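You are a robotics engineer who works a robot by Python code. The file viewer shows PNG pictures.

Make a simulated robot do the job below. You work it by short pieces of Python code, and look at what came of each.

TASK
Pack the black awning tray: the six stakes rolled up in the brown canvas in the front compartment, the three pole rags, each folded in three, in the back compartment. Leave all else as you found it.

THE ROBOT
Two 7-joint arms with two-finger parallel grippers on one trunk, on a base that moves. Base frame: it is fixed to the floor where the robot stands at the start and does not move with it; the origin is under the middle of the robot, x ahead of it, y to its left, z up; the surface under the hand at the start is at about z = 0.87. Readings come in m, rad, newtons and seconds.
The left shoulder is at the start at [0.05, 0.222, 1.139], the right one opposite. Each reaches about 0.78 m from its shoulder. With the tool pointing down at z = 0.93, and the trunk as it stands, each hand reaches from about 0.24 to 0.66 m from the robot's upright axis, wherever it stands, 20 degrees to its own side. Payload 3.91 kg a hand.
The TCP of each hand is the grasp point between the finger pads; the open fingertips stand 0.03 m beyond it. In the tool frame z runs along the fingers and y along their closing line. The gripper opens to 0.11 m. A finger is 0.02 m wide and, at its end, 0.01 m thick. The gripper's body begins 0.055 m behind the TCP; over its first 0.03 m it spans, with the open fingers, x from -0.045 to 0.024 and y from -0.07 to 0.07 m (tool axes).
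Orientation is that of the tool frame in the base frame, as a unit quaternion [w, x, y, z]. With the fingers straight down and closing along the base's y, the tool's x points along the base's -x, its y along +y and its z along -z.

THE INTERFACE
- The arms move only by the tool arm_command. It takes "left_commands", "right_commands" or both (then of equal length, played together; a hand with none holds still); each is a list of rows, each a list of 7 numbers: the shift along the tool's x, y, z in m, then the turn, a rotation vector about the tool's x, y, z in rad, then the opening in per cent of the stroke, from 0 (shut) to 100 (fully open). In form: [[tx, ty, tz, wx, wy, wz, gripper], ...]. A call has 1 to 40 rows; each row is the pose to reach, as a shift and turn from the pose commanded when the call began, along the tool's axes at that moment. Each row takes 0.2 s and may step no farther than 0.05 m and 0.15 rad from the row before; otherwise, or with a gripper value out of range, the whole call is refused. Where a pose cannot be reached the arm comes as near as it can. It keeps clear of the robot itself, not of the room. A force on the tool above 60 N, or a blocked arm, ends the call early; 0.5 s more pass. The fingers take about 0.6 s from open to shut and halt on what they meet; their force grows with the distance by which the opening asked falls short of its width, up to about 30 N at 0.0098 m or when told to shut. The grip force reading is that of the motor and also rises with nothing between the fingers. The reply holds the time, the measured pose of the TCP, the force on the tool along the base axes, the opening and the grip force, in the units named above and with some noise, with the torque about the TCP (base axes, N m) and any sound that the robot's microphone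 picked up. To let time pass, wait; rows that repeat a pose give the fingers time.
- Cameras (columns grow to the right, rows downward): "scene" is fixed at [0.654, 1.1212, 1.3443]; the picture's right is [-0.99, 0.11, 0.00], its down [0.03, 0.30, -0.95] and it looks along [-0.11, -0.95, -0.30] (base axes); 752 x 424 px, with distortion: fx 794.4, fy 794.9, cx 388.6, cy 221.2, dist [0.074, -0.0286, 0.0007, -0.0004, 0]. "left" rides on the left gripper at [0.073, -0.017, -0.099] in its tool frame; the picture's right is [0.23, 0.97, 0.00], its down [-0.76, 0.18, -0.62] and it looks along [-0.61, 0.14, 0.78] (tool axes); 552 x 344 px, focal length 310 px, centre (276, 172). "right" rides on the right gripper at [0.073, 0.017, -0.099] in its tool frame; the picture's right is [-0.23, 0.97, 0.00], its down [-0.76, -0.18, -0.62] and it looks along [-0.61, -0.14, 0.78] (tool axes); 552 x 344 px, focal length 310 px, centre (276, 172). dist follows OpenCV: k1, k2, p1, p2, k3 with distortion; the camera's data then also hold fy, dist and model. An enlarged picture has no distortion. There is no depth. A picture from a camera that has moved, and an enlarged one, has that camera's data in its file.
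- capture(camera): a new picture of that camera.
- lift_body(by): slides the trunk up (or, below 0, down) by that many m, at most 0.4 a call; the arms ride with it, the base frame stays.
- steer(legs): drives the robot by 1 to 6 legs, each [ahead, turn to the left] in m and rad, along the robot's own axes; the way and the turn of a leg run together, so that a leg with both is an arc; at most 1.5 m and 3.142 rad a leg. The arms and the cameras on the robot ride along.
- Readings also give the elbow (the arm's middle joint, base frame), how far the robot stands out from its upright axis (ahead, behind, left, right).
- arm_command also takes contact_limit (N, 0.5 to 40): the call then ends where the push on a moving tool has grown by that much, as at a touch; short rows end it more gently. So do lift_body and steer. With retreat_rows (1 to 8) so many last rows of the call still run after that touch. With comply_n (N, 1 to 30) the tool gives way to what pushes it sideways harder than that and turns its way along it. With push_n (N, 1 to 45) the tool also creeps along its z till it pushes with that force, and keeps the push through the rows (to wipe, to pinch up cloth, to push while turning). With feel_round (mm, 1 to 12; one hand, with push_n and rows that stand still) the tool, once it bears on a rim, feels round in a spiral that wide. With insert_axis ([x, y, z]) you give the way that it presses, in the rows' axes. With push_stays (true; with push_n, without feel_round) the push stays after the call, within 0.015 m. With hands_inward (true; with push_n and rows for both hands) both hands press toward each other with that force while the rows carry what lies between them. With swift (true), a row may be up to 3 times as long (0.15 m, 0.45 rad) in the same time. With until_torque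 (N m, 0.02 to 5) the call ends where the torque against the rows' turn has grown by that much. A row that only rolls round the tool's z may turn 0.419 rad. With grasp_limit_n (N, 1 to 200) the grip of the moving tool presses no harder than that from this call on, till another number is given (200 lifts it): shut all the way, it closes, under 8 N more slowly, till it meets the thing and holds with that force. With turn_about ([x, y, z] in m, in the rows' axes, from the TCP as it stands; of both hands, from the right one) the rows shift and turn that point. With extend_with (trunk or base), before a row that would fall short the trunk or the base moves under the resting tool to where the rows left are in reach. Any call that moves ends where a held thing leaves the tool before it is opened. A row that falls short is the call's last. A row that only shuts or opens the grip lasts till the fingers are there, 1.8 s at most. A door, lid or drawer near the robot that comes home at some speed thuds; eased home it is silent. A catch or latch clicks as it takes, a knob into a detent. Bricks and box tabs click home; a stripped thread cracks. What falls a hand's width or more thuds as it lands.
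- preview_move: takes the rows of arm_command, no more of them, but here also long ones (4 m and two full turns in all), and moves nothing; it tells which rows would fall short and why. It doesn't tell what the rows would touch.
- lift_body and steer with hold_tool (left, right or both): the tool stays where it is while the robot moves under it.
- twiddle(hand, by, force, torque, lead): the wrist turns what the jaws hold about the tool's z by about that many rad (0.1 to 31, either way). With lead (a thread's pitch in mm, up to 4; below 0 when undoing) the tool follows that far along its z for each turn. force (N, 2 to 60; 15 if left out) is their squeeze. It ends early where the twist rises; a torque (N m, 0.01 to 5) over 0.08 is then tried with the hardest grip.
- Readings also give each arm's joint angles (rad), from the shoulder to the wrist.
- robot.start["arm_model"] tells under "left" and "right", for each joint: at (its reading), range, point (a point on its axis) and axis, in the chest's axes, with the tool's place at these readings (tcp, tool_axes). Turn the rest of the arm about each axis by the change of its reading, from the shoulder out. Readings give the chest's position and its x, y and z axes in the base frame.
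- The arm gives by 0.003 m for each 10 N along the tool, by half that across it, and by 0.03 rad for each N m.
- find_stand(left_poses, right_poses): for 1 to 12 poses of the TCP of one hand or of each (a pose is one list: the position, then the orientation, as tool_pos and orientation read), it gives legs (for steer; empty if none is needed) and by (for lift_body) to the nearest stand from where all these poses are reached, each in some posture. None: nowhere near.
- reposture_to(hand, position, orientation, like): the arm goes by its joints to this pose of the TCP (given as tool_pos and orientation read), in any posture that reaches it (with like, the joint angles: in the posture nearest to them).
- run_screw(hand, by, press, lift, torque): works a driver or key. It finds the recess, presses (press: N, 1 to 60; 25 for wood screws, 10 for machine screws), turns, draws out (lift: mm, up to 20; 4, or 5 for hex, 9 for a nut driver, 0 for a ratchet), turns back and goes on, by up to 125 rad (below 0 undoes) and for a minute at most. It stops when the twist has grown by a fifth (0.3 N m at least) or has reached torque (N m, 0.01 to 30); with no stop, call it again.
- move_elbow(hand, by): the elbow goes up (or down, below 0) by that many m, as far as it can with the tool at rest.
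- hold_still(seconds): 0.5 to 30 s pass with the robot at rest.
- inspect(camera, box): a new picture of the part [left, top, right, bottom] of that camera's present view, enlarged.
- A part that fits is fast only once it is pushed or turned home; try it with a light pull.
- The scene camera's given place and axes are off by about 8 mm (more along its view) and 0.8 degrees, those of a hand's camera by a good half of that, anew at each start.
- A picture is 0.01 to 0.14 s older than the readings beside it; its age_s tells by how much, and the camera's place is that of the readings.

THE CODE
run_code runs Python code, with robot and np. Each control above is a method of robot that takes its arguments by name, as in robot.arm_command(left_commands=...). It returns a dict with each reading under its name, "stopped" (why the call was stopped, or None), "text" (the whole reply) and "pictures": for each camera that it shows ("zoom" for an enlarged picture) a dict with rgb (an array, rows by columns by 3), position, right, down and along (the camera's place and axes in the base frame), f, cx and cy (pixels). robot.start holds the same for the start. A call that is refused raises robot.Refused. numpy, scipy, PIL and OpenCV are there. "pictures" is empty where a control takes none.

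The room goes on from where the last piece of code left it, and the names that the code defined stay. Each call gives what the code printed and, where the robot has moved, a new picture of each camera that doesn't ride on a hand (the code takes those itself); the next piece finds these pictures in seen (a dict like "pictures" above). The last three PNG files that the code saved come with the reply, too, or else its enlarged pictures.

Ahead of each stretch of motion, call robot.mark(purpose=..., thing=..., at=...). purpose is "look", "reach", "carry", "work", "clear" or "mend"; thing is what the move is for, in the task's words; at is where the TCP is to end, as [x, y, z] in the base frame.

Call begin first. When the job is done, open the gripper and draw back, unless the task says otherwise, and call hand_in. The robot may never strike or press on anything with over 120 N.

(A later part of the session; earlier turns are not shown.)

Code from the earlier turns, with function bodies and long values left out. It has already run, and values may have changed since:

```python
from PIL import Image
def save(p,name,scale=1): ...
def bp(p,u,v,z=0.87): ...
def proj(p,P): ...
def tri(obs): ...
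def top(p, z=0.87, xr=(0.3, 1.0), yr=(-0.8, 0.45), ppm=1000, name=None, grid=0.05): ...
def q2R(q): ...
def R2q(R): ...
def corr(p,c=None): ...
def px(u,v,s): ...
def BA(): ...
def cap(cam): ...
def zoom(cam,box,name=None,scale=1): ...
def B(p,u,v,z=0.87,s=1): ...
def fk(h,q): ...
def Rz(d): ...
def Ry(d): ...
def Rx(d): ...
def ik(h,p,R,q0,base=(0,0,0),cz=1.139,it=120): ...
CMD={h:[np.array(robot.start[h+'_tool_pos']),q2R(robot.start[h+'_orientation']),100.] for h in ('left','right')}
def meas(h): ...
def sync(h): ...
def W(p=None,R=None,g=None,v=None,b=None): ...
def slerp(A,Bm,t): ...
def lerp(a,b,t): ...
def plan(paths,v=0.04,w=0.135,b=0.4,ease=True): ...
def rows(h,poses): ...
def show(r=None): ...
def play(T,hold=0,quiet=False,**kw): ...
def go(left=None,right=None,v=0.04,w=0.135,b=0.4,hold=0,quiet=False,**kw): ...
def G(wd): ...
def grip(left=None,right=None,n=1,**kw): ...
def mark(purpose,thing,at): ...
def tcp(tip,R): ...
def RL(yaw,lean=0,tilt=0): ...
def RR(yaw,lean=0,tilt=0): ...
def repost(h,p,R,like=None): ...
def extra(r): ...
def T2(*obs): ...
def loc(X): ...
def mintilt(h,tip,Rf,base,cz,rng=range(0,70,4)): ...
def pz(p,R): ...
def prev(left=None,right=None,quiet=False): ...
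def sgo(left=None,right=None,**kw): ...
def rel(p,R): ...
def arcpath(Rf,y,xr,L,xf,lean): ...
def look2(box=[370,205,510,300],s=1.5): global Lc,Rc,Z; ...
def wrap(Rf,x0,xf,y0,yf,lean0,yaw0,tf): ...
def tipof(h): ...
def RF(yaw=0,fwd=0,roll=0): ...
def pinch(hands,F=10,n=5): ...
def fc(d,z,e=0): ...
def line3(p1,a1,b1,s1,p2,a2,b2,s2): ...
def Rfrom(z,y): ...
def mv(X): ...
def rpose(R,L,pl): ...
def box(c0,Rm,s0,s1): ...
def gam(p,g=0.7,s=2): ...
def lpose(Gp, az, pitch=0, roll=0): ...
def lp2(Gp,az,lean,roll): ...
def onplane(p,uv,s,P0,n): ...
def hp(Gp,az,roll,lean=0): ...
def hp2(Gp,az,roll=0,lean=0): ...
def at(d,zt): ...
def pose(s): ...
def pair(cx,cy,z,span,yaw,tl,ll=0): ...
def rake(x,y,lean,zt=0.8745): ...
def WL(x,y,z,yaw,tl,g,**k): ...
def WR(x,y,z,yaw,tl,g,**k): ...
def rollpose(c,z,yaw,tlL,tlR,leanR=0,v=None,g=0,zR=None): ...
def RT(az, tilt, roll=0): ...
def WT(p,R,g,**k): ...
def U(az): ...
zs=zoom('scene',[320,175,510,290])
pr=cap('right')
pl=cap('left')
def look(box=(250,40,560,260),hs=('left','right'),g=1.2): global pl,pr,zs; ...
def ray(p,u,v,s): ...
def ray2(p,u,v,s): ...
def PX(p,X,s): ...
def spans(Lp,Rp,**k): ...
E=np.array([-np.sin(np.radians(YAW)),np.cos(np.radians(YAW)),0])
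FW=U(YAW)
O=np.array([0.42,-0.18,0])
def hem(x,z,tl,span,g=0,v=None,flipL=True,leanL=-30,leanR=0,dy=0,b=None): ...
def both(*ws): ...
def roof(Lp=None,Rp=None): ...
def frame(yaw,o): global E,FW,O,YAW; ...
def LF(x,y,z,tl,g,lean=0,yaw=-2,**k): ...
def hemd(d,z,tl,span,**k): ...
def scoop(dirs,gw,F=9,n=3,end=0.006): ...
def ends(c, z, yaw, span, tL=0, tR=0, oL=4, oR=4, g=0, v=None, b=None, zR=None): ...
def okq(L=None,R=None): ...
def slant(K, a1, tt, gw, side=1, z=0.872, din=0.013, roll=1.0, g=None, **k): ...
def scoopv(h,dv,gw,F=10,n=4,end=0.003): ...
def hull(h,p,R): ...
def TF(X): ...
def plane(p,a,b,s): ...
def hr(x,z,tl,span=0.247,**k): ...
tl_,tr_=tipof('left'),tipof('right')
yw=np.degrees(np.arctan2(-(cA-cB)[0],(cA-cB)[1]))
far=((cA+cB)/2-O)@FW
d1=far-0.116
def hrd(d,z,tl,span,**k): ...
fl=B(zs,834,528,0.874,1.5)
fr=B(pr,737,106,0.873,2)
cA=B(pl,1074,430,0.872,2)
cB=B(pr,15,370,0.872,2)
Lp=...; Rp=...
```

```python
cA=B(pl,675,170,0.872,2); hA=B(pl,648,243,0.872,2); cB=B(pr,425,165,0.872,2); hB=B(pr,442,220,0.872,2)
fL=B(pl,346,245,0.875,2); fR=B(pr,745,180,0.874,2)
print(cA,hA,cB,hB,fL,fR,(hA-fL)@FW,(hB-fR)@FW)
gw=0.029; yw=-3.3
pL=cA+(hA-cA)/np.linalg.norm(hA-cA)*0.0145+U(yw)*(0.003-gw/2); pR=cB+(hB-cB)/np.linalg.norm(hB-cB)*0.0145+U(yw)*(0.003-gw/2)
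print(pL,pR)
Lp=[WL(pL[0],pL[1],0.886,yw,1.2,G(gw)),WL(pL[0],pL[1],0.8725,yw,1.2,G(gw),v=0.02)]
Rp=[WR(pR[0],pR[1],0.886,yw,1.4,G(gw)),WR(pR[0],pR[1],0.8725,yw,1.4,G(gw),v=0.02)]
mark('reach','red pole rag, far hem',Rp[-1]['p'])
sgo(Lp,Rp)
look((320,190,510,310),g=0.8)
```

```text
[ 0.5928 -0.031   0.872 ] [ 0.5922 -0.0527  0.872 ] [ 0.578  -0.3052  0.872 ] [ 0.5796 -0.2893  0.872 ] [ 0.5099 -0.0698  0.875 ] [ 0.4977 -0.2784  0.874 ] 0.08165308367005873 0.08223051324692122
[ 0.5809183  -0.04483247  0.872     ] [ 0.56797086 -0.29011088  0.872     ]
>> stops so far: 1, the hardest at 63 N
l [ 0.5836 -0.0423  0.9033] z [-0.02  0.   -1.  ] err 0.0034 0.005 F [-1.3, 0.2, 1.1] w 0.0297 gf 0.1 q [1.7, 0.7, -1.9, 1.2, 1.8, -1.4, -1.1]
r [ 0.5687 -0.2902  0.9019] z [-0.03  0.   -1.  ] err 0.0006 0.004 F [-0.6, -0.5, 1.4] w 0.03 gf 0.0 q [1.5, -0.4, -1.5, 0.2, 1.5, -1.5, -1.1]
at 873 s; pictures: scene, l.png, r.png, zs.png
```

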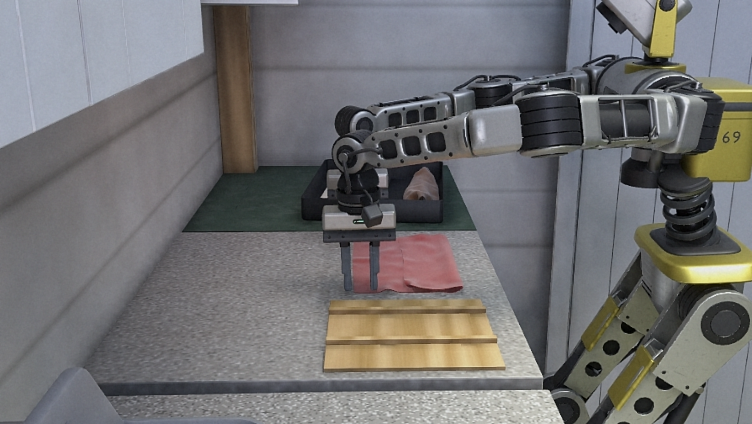

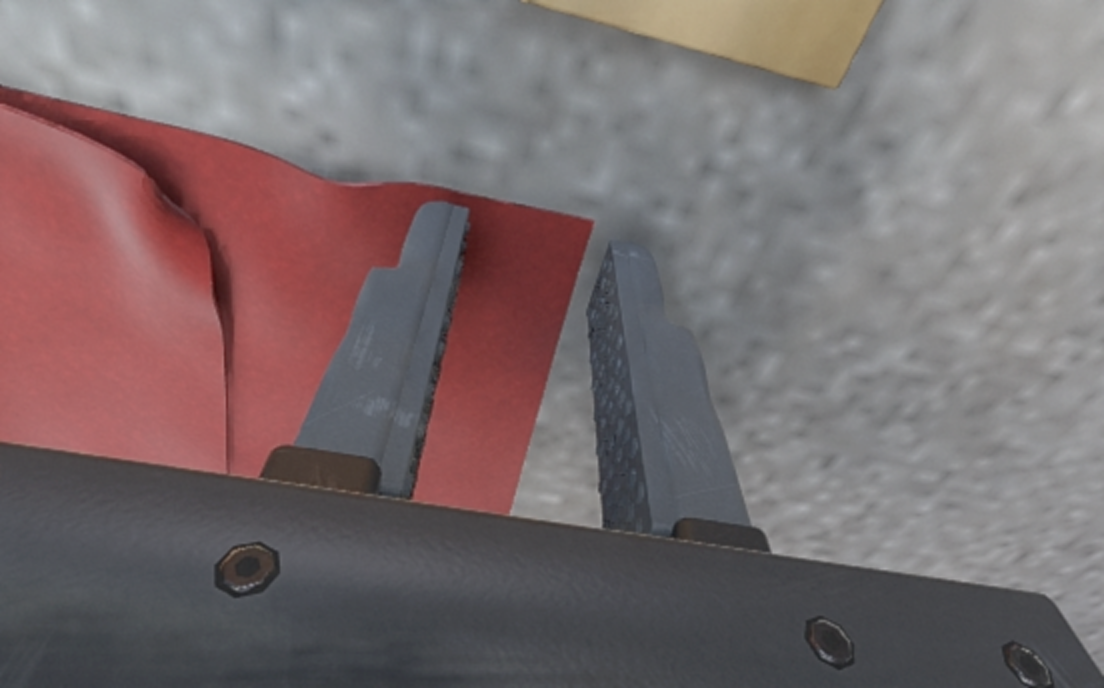

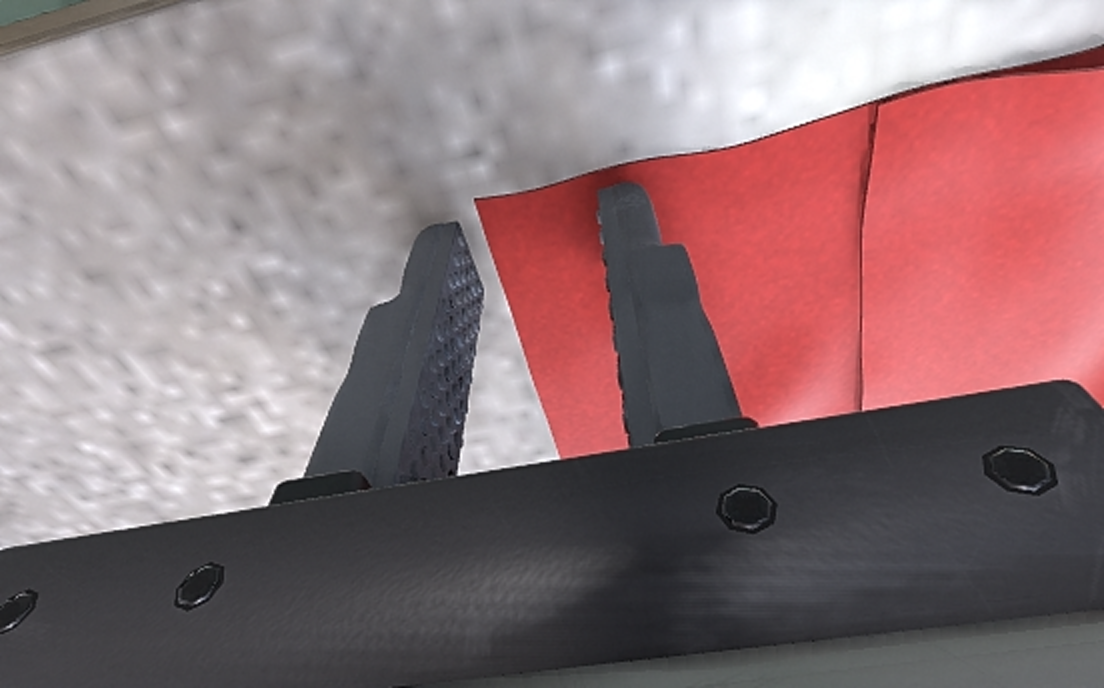

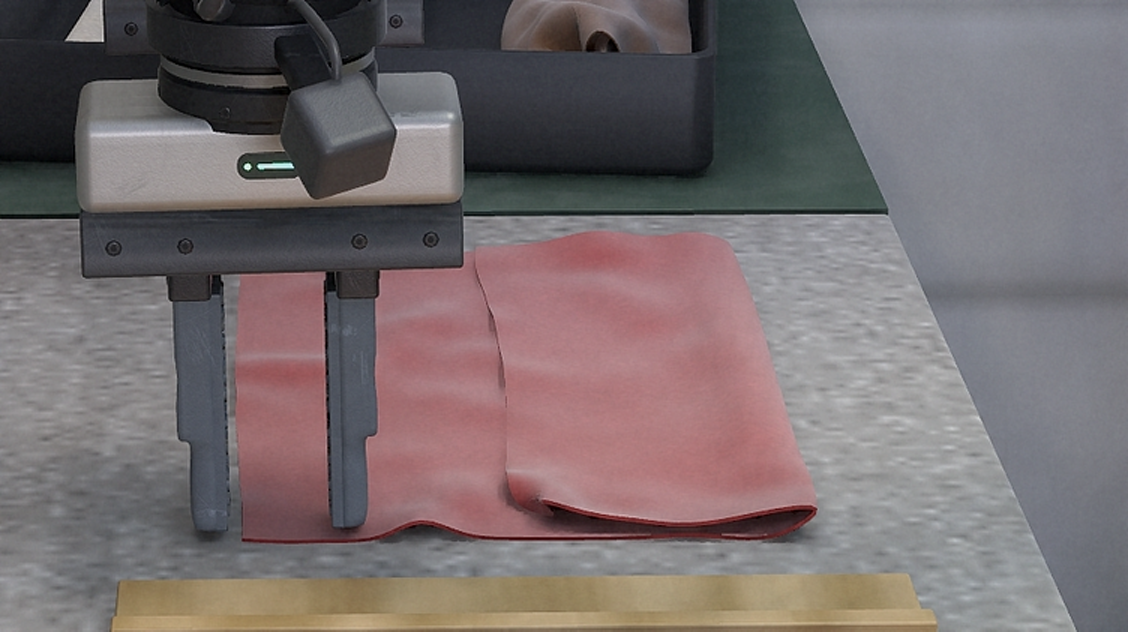

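```python
mark('work','red pole rag',(tipof('left')+tipof('right'))/2+[0,0,0.03])
r=pinch(['left','right'],9,4)
look()
print(tipof('left'),tipof('right'))
```

```text
>> stops so far: 1, the hardest at 63 N
l [ 0.5828 -0.0433  0.9009] z [-0.01  0.   -1.  ] err 0.0071 0.007 F [-2.7, 0.0, 8.9] w 0.002 gf 30.2 q [1.7, 0.7, -1.9, 1.2, 1.8, -1.3, -1.1]
r [ 0.5676 -0.2905  0.9013] z [-0.02  0.   -1.  ] err 0.0075 0.003 F [-1.0, -1.3, 9.4] w 0.0018 gf 30.2 q [1.5, -0.3, -1.5, 0.2, 1.5, -1.5, -1.0]
[ 0.58207315 -0.04324096  0.86381841] [ 0.56669924 -0.29043156  0.86380724]
at 875 s; pictures: scene, l.png, r.png, zs.png
```

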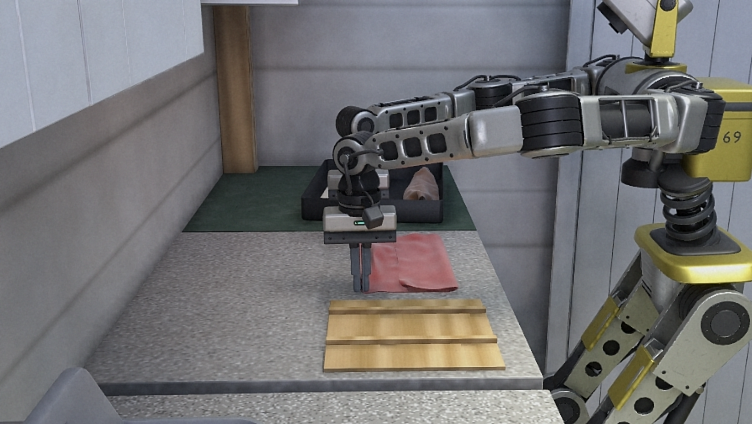

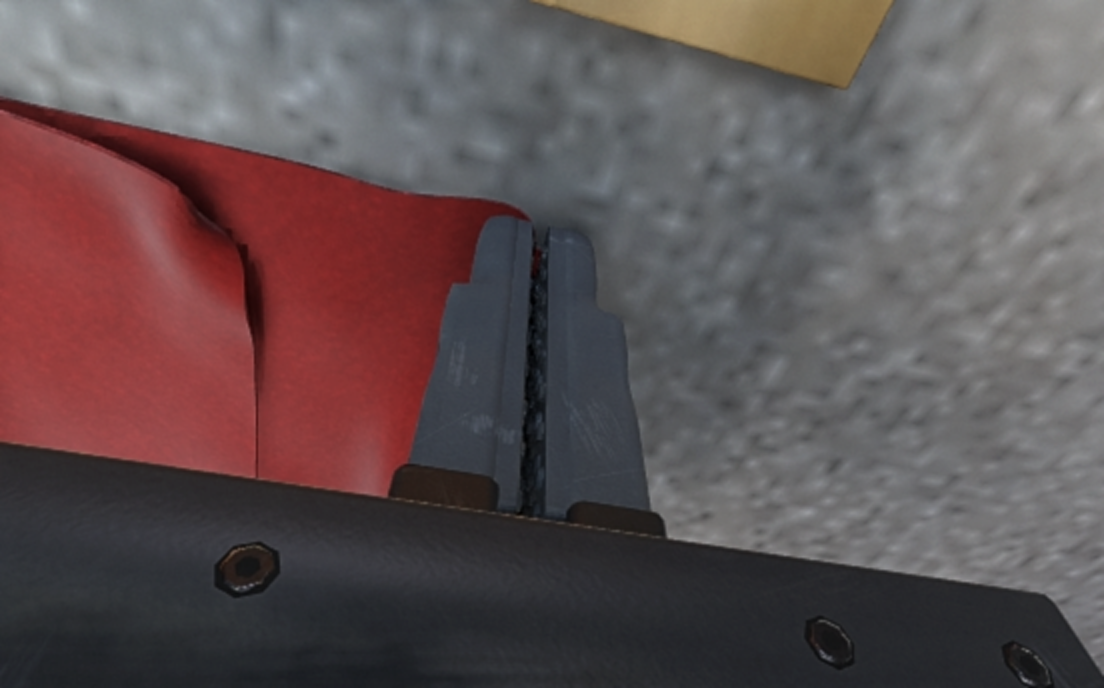

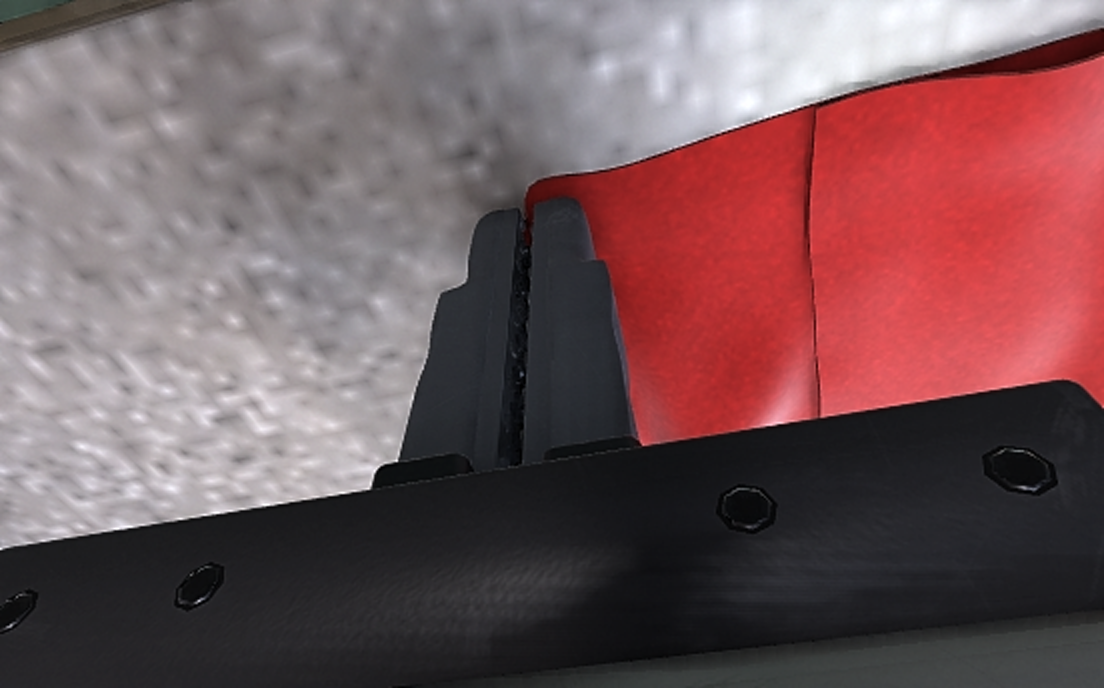

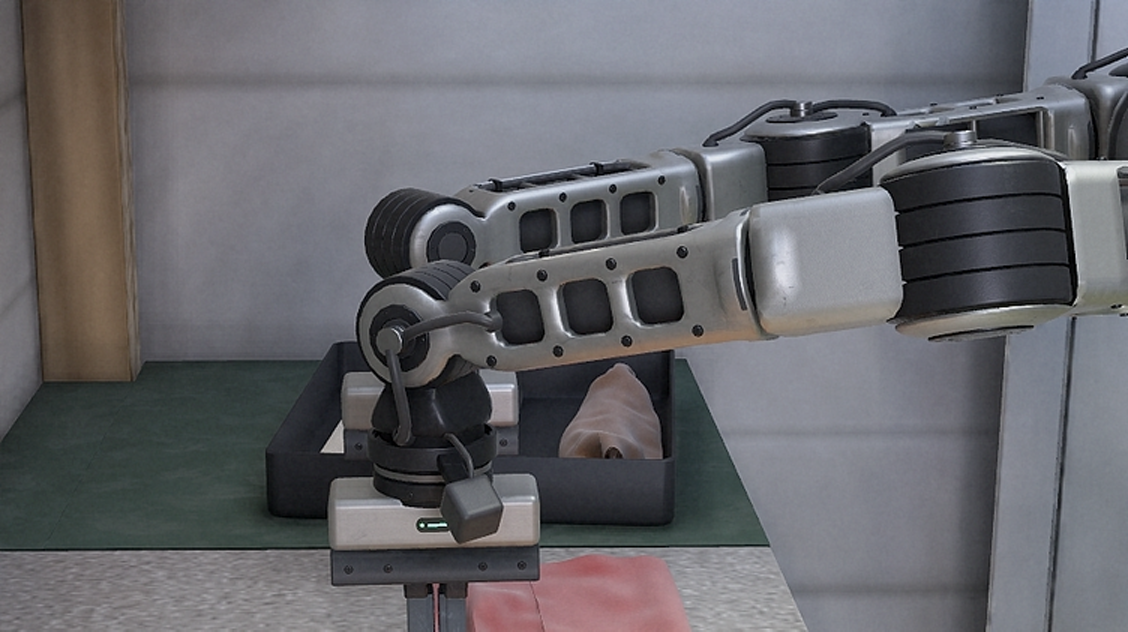

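```python
def mtip(h):
    p,R=meas(h); return p+0.03*R[:,2]
tl_,tr_=mtip('left'),mtip('right')
fL=B(pl,257,420,0.875,2); fR=B(pr,812,250,0.875,2)
print(tl_,tr_,fL,fR)
mid=(tl_+tr_)/2
yaw=np.degrees(np.arctan2(-(tl_-tr_)[0],(tl_-tr_)[1]))
frame(yaw,mid[:2]); sp=np.linalg.norm((tl_-tr_)[:2])+0.001
d0=((tl_-fL)@FW+(tr_-fR)@FW)/2
e=-(2*d0-0.012)
print(yaw,sp,d0,(tl_-fL)@FW,(tr_-fR)@FW,e, O+FW*e)
L_,R_=both(hrd(-0.01,0.897,0,sp,v=0.025),hrd(e*0.55,0.932,-12,sp),hrd(e+0.008,0.90,-24,sp),hrd(e,0.884,-26,sp,v=0.02,b=0.15))
print(okq(L_,R_)); roof(L_,R_)
for w in (L_[0],L_[-1],R_[0],R_[-1]): print(w)
```

```text
[ 0.58237843 -0.04320321  0.87090312] [ 0.56692428 -0.29039507  0.87130779] [ 0.5162 -0.1023  0.875 ] [ 0.5092 -0.2729  0.875 ]
-3.5774104750752262 0.24867447808063534 0.06053272615184593 0.06236201297748126 0.058703439326210596 -0.10906545230369186 [ 0.46579843 -0.15999378  0.        ]
True
left max x above 1.275: 0.000  max z beyond 0.55: 1.177  min z of body 0.930
right max x above 1.275: 0.000  max z beyond 0.55: 1.175  min z of body 0.930
{'p': array([ 0.57242912, -0.04208022,  0.927     ]), 'R': array([[ 0.06239703,  0.99805141,  0.        ],
       [ 0.99805141, -0.06239703,  0.        ],
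       [ 0.        ,  0.        , -1.        ]]), 'g': 0, 'v': 0.025, 'b': None}
{'p': array([ 0.46043119, -0.03507824,  0.91096382]), 'R': array([[ 6.23970311e-02,  8.97042662e-01,  4.37516940e-01],
       [ 9.98051407e-01, -5.60820800e-02, -2.73530581e-02],
       [-9.73379481e-17,  4.38371147e-01, -8.98794046e-01]]), 'g': 0, 'v': 0.02, 'b': 0.15}
{'p': array([ 0.55691257, -0.29027013,  0.927     ]), 'R': array([[-0.06239703, -0.99805141,  0.        ],
       [-0.99805141,  0.06239703,  0.        ],
       [ 0.        ,  0.        , -1.        ]]), 'g': 0, 'v': 0.025, 'b': None}
{'p': array([ 0.44491464, -0.28326815,  0.91096382]), 'R': array([[-6.23970311e-02, -8.97042662e-01,  4.37516940e-01],
       [-9.98051407e-01,  5.60820800e-02, -2.73530581e-02],
       [-9.73379481e-17, -4.38371147e-01, -8.98794046e-01]]), 'g': 0, 'v': 0.02, 'b': 0.15}
at 875 s; pictures: scene
```

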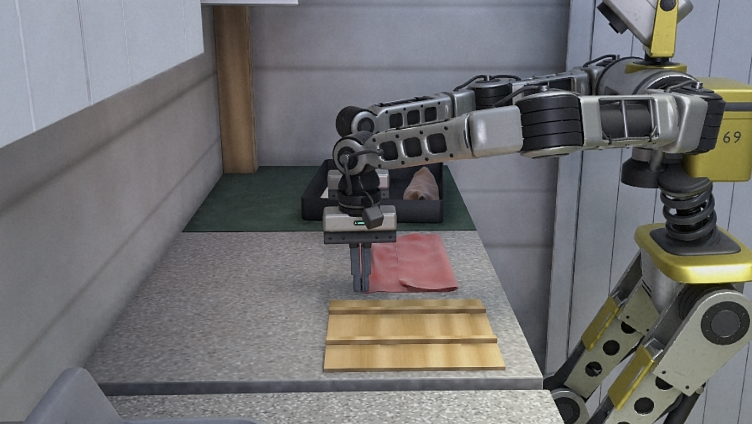

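```python
zs=zoom('scene',[335,215,475,305]); Image.fromarray(gam(zs,0.9,1.5)).save('zs.png')
print(zs['rgb'].shape)
for z in (0.872,0.875,0.878): print(z,B(pl,257,420,z,2),B(pl,243,250,z,2),B(pl,0,98,z,2),B(pr,812,250,z,2),B(pr,815,106,z,2),B(pr,1100,30,z,2))
```

```text
(421, 752, 3)
0.872 [ 0.5147 -0.1057  0.872 ] [ 0.5176 -0.0516  0.872 ] [ 0.4765 -0.0262  0.872 ] [ 0.5082 -0.2708  0.872 ] [ 0.5066 -0.304   0.872 ] [ 0.4554 -0.3027  0.872 ]
0.875 [ 0.5162 -0.1023  0.875 ] [ 0.519  -0.0496  0.875 ] [ 0.479  -0.0248  0.875 ] [ 0.5092 -0.2729  0.875 ] [ 0.5076 -0.3052  0.875 ] [ 0.4576 -0.304   0.875 ]
0.878 [ 0.5177 -0.099   0.878 ] [ 0.5204 -0.0476  0.878 ] [ 0.4814 -0.0235  0.878 ] [ 0.5101 -0.2749  0.878 ] [ 0.5086 -0.3065  0.878 ] [ 0.4599 -0.3053  0.878 ]
at 875 s; pictures: zs.png
```

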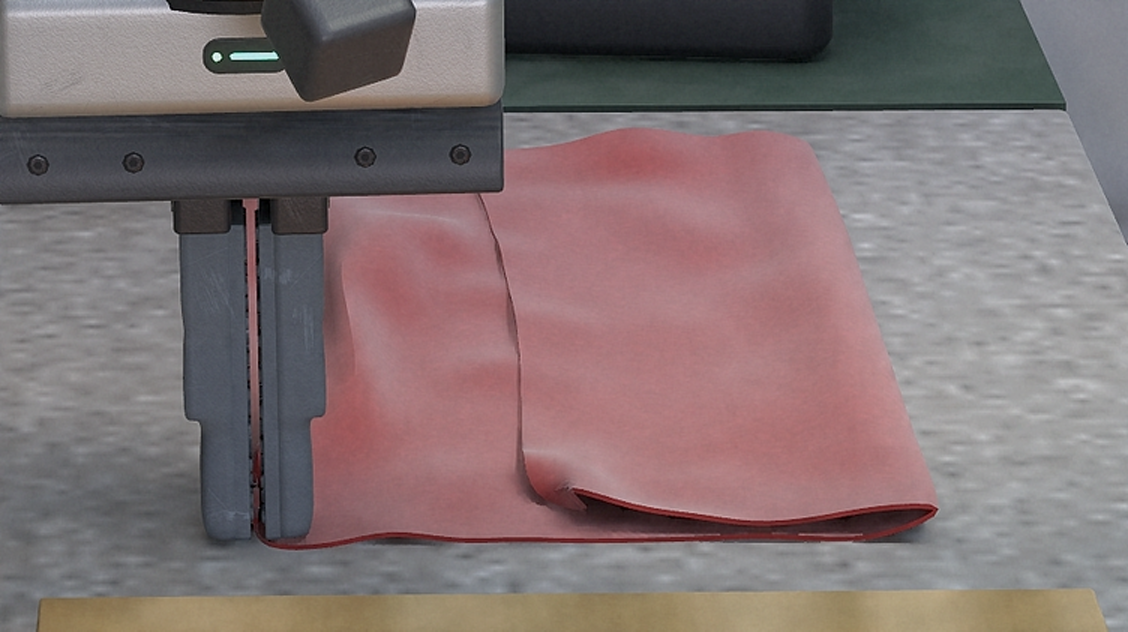

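```python
e=-0.111
L_,R_=both(hrd(-0.01,0.897,0,sp,v=0.025),hrd(e*0.55,0.932,-12,sp),hrd(e+0.008,0.90,-24,sp),hrd(e,0.884,-26,sp,v=0.02,b=0.15))
mark('work','red pole rag',(L_[-1]['p']+R_[-1]['p'])/2)
r=sgo(L_,R_,v=0.03)
sync('left');sync('right')
look((320,190,500,305))
```

```text
>> stops so far: 1, the hardest at 63 N
l [ 0.4594 -0.035   0.9137] z [ 0.44 -0.02 -0.9 ] err 0.0029 0.007 F [-1.4, 1.5, 1.0] w 0.002 gf 29.9 q [1.8, 1.2, -2.1, 2.2, 1.1, -1.1, -0.4]
r [ 0.4439 -0.2823  0.9136] z [ 0.43 -0.03 -0.9 ] err 0.0029 0.003 F [-0.2, 0.0, 3.2] w 0.0018 gf 29.6 q [1.5, 0.2, -1.7, 1.8, 1.1, -1.4, 0.0]
at 877 s; pictures: scene, l.png, r.png, zs.png
```

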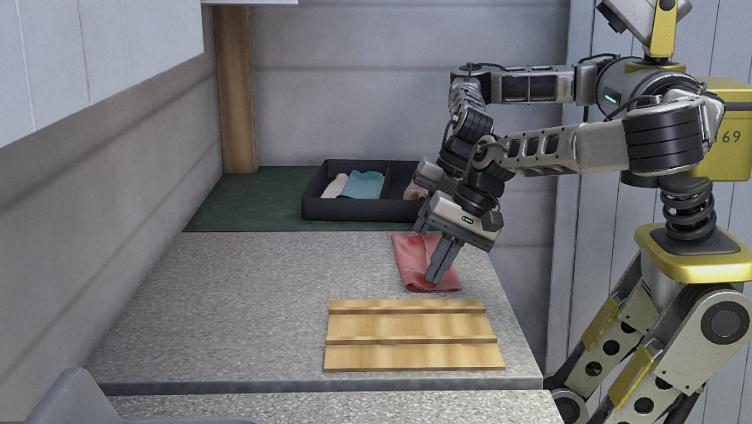

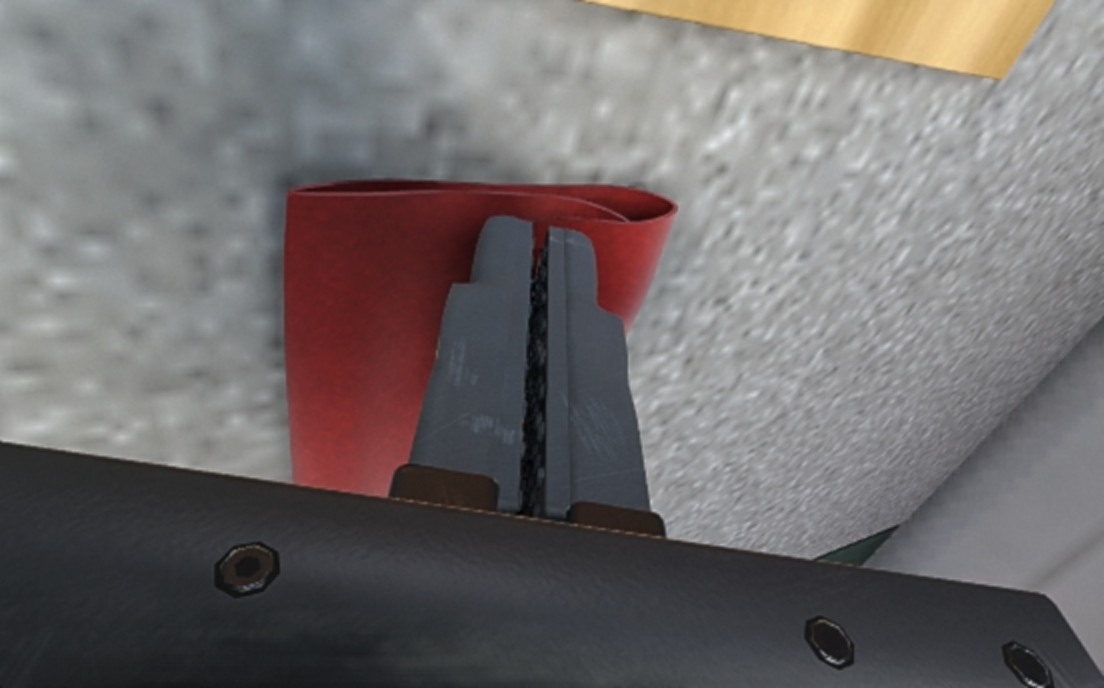

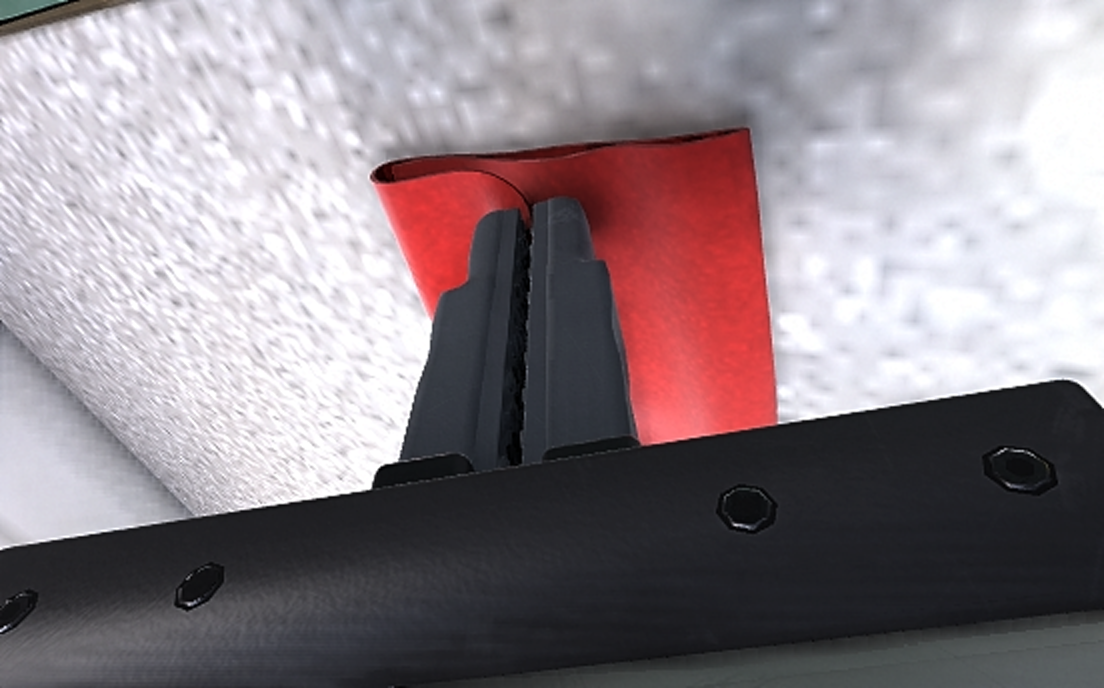

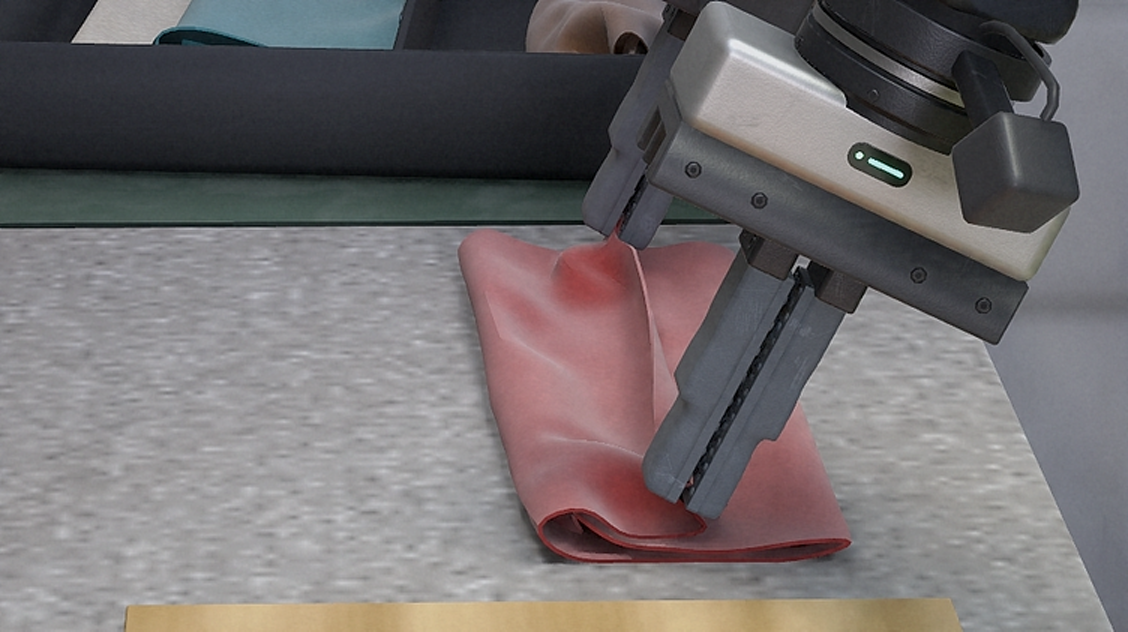

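```python
cL=(B(pl,288,192,0.877,2),B(pl,677,205,0.88,2)); cR=(B(pr,748,128,0.876,2),B(pr,372,178,0.88,2))
print(cL,cR)
mL=(cL[0]+cL[1])/2; mR=(cR[0]+cR[1])/2
sy=np.degrees(np.arctan2(-(mL-mR)[0],(mL-mR)[1])); e_=U(sy+90)
print(mL,mR,sy,np.linalg.norm(mL-mR))
L_,R_=both(hrd(e-0.001,0.888,-14,sp,g=G(0.026),v=0.015,b=0.2),hrd(e-0.019,0.8835,6,sp,g=G(0.026),v=0.015,b=0.3),hrd(e-0.036,0.882,9,sp,g=G(0.026),v=0.015,b=0.1),hrd(e-0.034,0.91,3,sp,g=G(0.03)))
hL=mL-e_*0.014; hR=mR+e_*0.014
L_.append(WL(hL[0],hL[1],0.92,sy+90,3.8,G(0.038))); R_.append(WR(hR[0],hR[1],0.92,sy-90,3.8,G(0.038)))
print(okq(L_,R_)); roof(L_,R_)
T=plan({'left':L_,'right':R_}); print(len(T['left']))
```

```text
(array([ 0.4229, -0.0212,  0.877 ]), array([ 0.5135, -0.028 ,  0.88  ])) (array([ 0.412 , -0.3005,  0.876 ]), array([ 0.5061, -0.3   ,  0.88  ]))
[ 0.4682 -0.0246  0.8785] [ 0.45905 -0.30025  0.878  ] -1.9011933882226215 0.27580227519003536
True
left max x above 1.275: 0.000  max z beyond 0.55: 0.000  min z of body 0.939
right max x above 1.275: 0.000  max z beyond 0.55: 0.000  min z of body 0.939
19
at 877 s; pictures: scene
```

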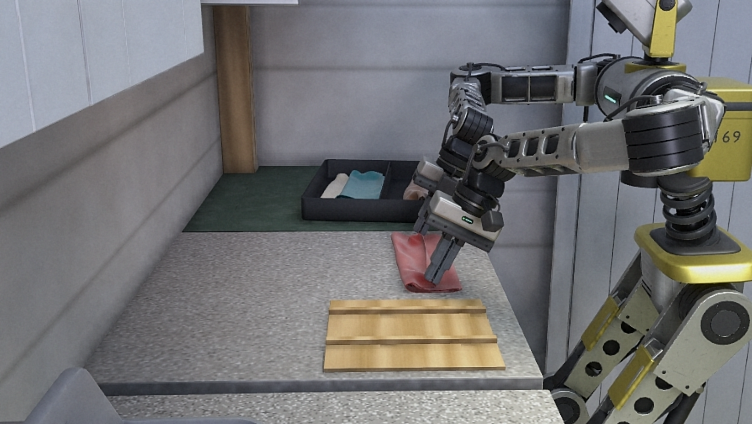

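```python
mark('work','red pole rag',(L_[2]['p']+R_[2]['p'])/2)
r=sgo(L_,R_)
look((320,190,500,305))
```

```text
>> stops so far: 1, the hardest at 63 N
l [ 0.4683 -0.0357  0.95  ] z [-0.   -0.07 -1.  ] err 0.0010 0.001 F [-2.6, -0.5, 0.9] w 0.0357 gf 0.0 q [2.0, 1.0, -2.1, 1.8, 1.8, -1.3, 0.8]
r [ 0.4595 -0.2882  0.9507] z [ 0.    0.06 -1.  ] err 0.0008 0.005 F [-1.7, 0.0, -0.9] w 0.036 gf 0.1 q [1.5, 0.2, -1.5, 1.4, 1.6, -1.6, 1.2]
at 881 s; pictures: scene, l.png, r.png, zs.png
```

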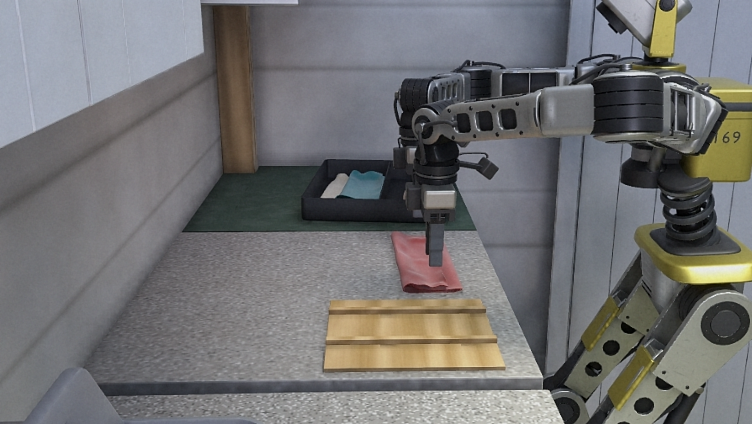

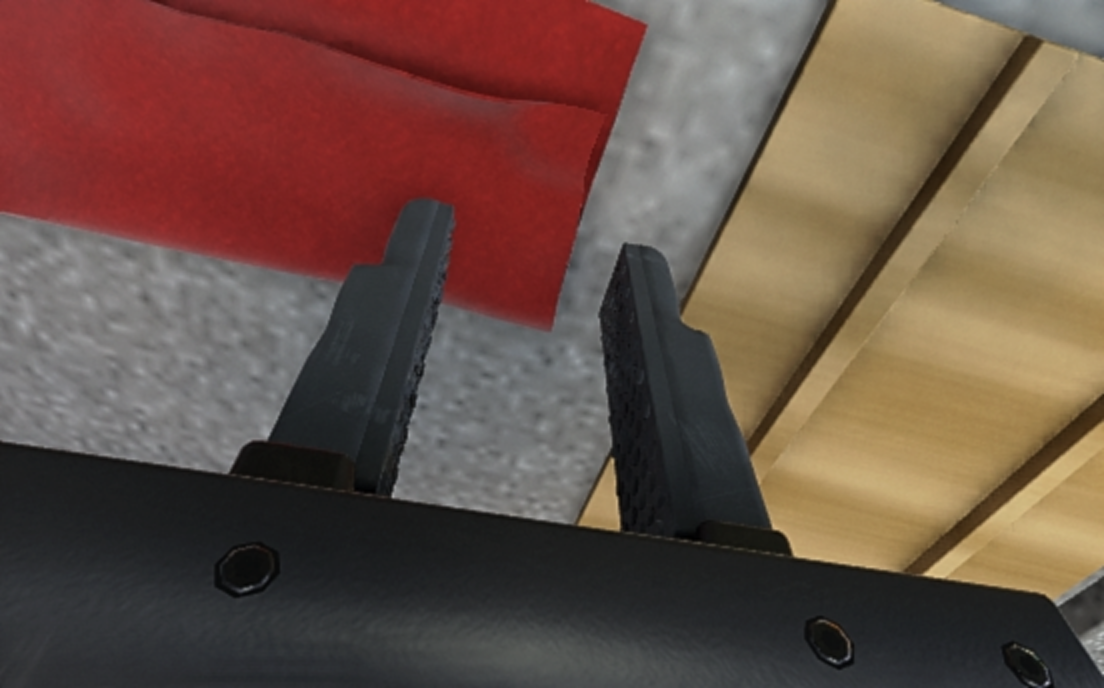

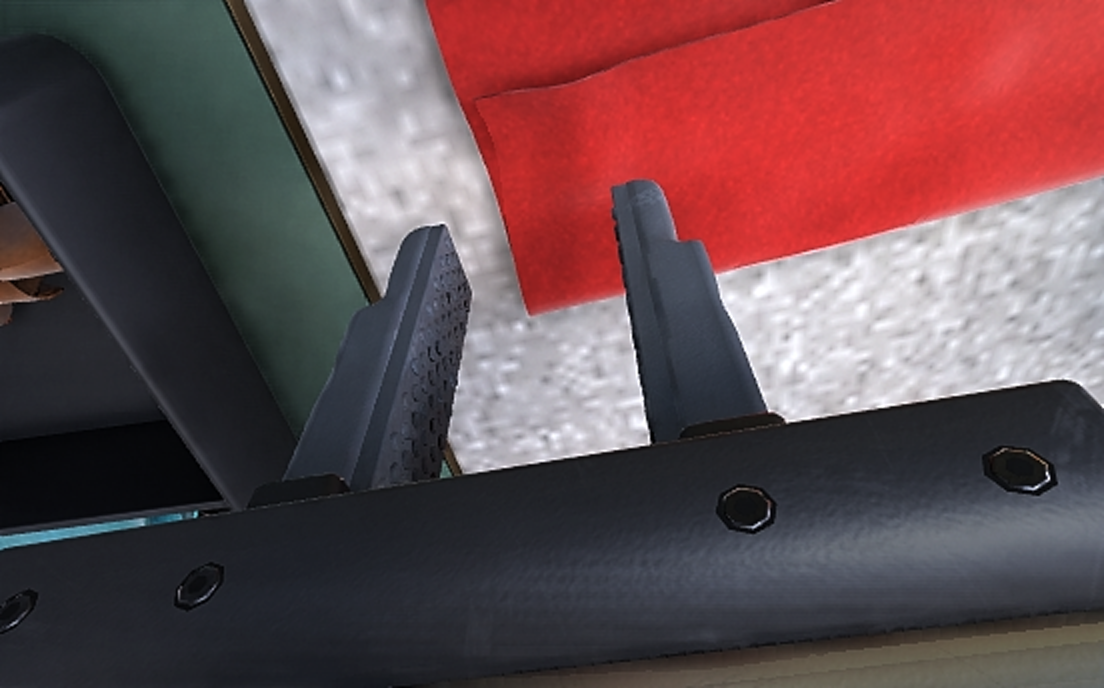

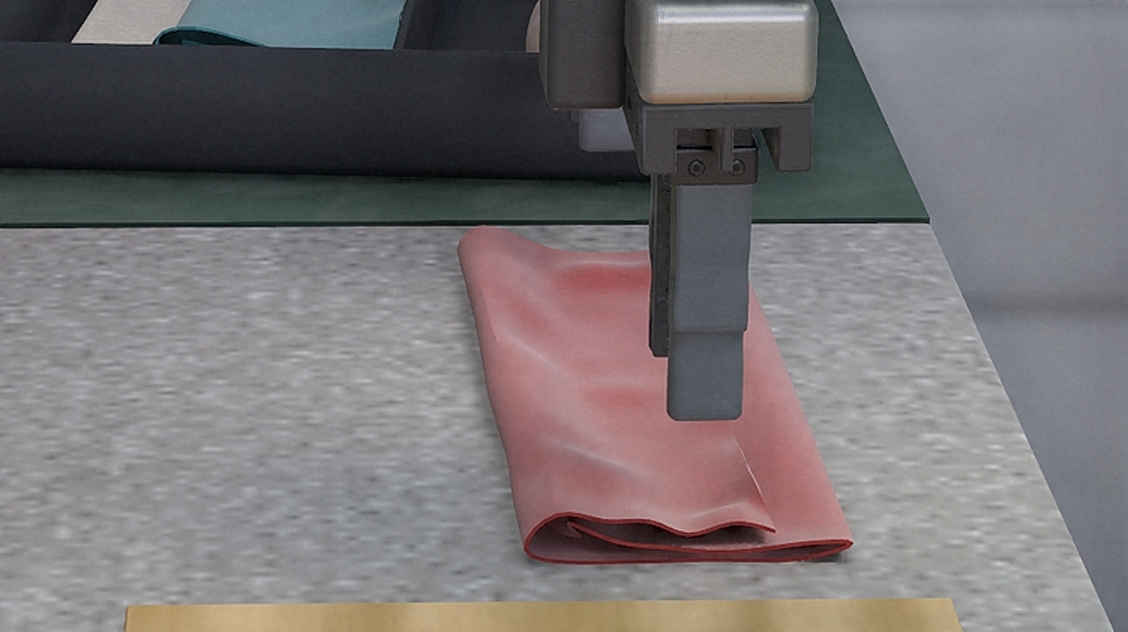

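```python
a=[B(pl,647,25,0.875,2),B(pl,603,112,0.88,2),B(pl,585,208,0.877,2),B(pl,552,330,0.88,2)]
b=[B(pr,428,0,0.875,2),B(pr,476,100,0.88,2),B(pr,500,190,0.877,2),B(pr,528,315,0.88,2)]
for x in a+b: print(x)
print(B(pl,0,212,0.878,2),B(pr,1100,178,0.878,2))
print(tipof('left'),tipof('right'),mtip('left'),mtip('right'))
```

```text
[ 0.4236 -0.0218  0.875 ]
[ 0.4442 -0.0274  0.88  ]
[ 0.4721 -0.0255  0.877 ]
[ 0.5143 -0.0263  0.88  ]
[ 0.4125 -0.2983  0.875 ]
[ 0.4365 -0.2945  0.88  ]
[ 0.4628 -0.2967  0.877 ]
[ 0.505  -0.3012  0.88  ]
[ 0.5133 -0.1977  0.878 ] [ 0.5112 -0.1234  0.878 ]
[ 0.46773554 -0.03859229  0.92      ] [ 0.45951446 -0.28625771  0.92      ] [ 0.46820634 -0.03767823  0.92006544] [ 0.45959648 -0.28628188  0.92076154]
at 881 s; pictures: none, as the robot has not moved
```

```python
sy=-1.9; e_=U(sy+90); gw=0.036
eL=np.array([0.4705,-0.0252,0]); eR=np.array([0.461,-0.2967,0])
pL=eL-e_*0.015; pR=eR+e_*0.015
L_=[WL(pL[0],pL[1],0.874,sy+90,3.8,G(gw),v=0.02)]; R_=[WR(pR[0],pR[1],0.874,sy-90,3.8,G(gw),v=0.02)]
mark('reach','red pole rag',(L_[0]['p']+R_[0]['p'])/2)
r=sgo(L_,R_)
look((320,190,500,305))
```

```text
>> stops so far: 1, the hardest at 63 N
l [ 0.4703 -0.0382  0.9036] z [-0.01 -0.07 -1.  ] err 0.0004 0.004 F [-3.3, -0.7, 2.6] w 0.0357 gf 0.1 q [1.9, 1.0, -2.1, 1.8, 1.7, -1.2, 0.8]
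r [ 0.4617 -0.2843  0.9042] z [ 0.    0.06 -1.  ] err 0.0007 0.004 F [-0.3, -0.1, 2.1] w 0.036 gf 0.1 q [1.5, 0.1, -1.6, 1.4, 1.5, -1.5, 1.1]
at 882 s; pictures: scene, l.png, r.png, zs.png
```

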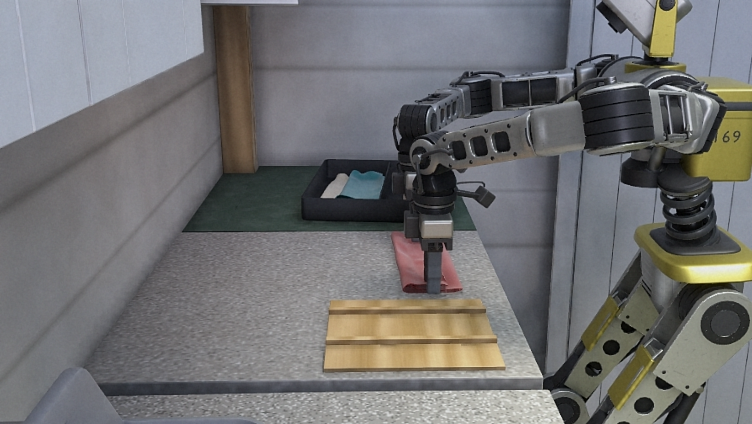

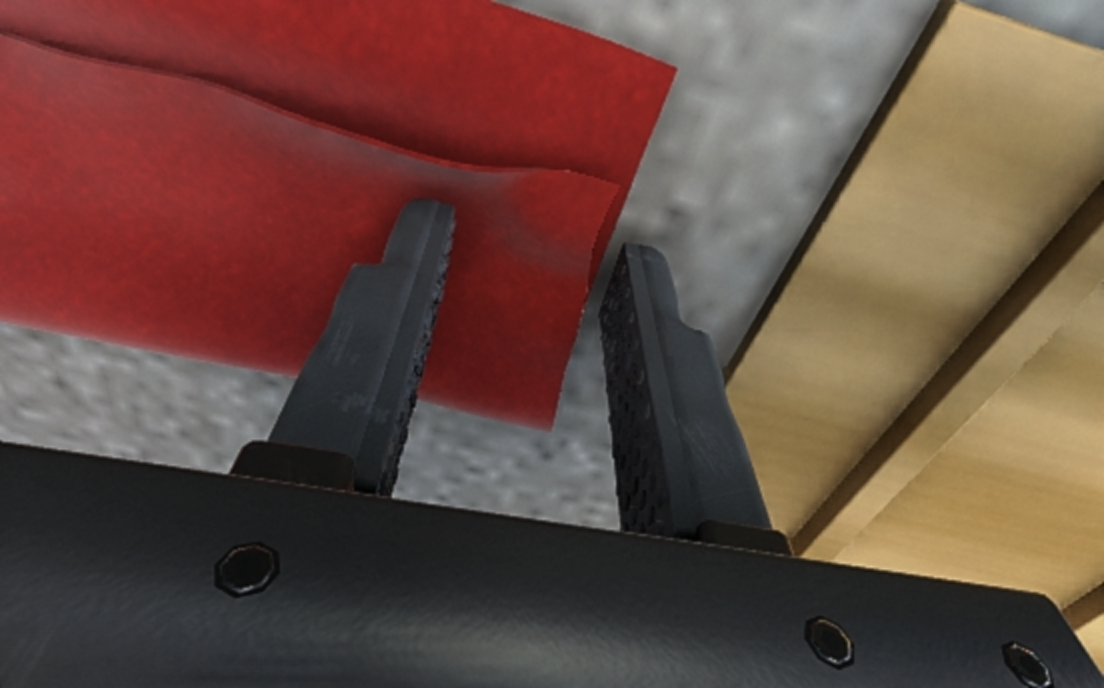

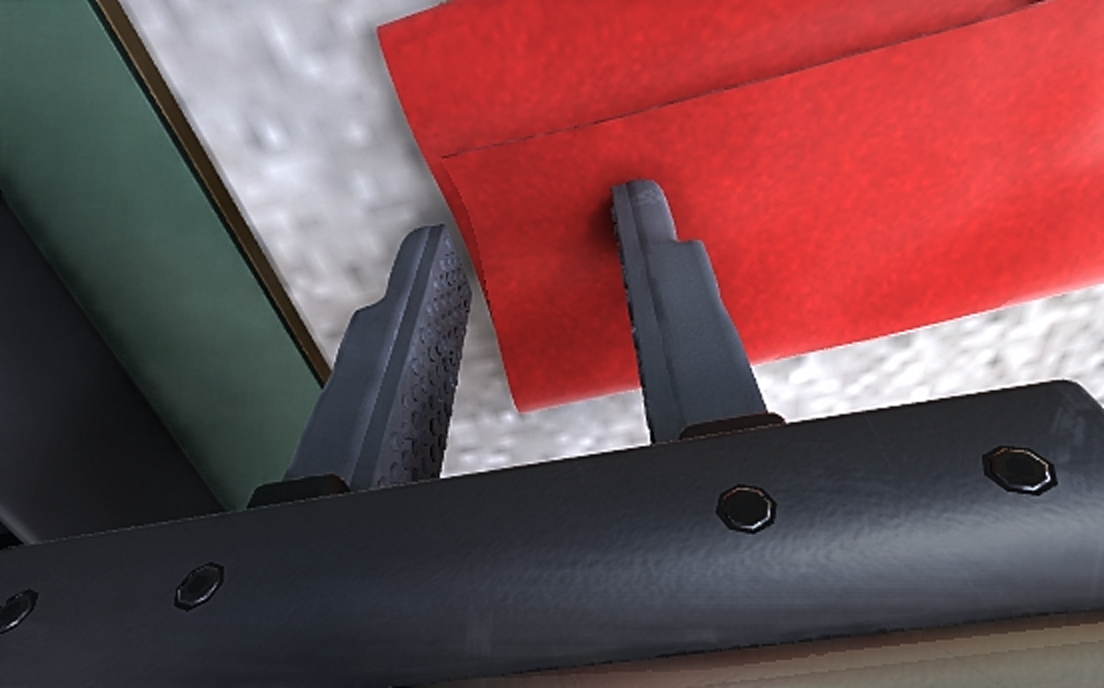

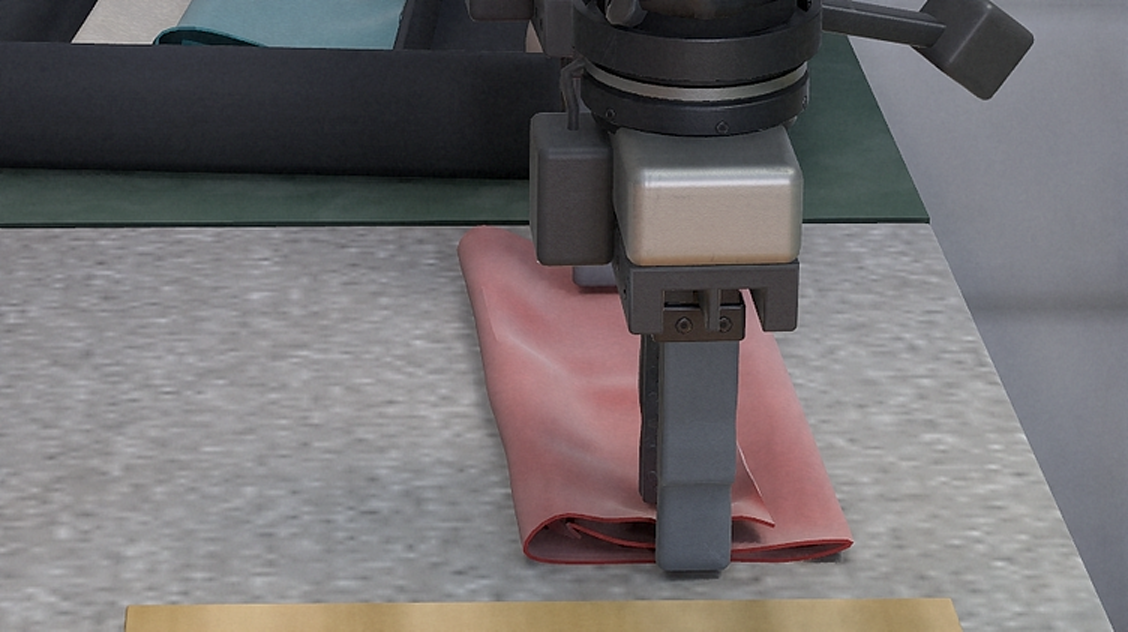

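```python
mark('reach','red pole rag',(CMD['left'][0]+CMD['right'][0])/2)
r=scoop({'left':-e_,'right':e_},gw)
look((320,190,500,305))
print(mtip('left'),mtip('right'))
```

```text
>> stops so far: 1, the hardest at 63 N
l [ 0.4697 -0.0532  0.9016] z [ 0.01 -0.06 -1.  ] err 0.0023 0.010 F [-1.3, -0.5, 7.6] w 0.01 gf 28.9 q [1.8, 1.0, -2.1, 1.8, 1.7, -1.2, 0.9]
r [ 0.4622 -0.2691  0.9017] z [ 0.01  0.06 -1.  ] err 0.0024 0.008 F [-2.4, -3.2, 7.9] w 0.0107 gf 28.3 q [1.5, 0.1, -1.6, 1.3, 1.5, -1.5, 1.1]
[ 0.46991016 -0.05506341  0.87165866] [ 0.46247449 -0.26718502  0.87176244]
at 884 s; pictures: scene, l.png, r.png, zs.png
```

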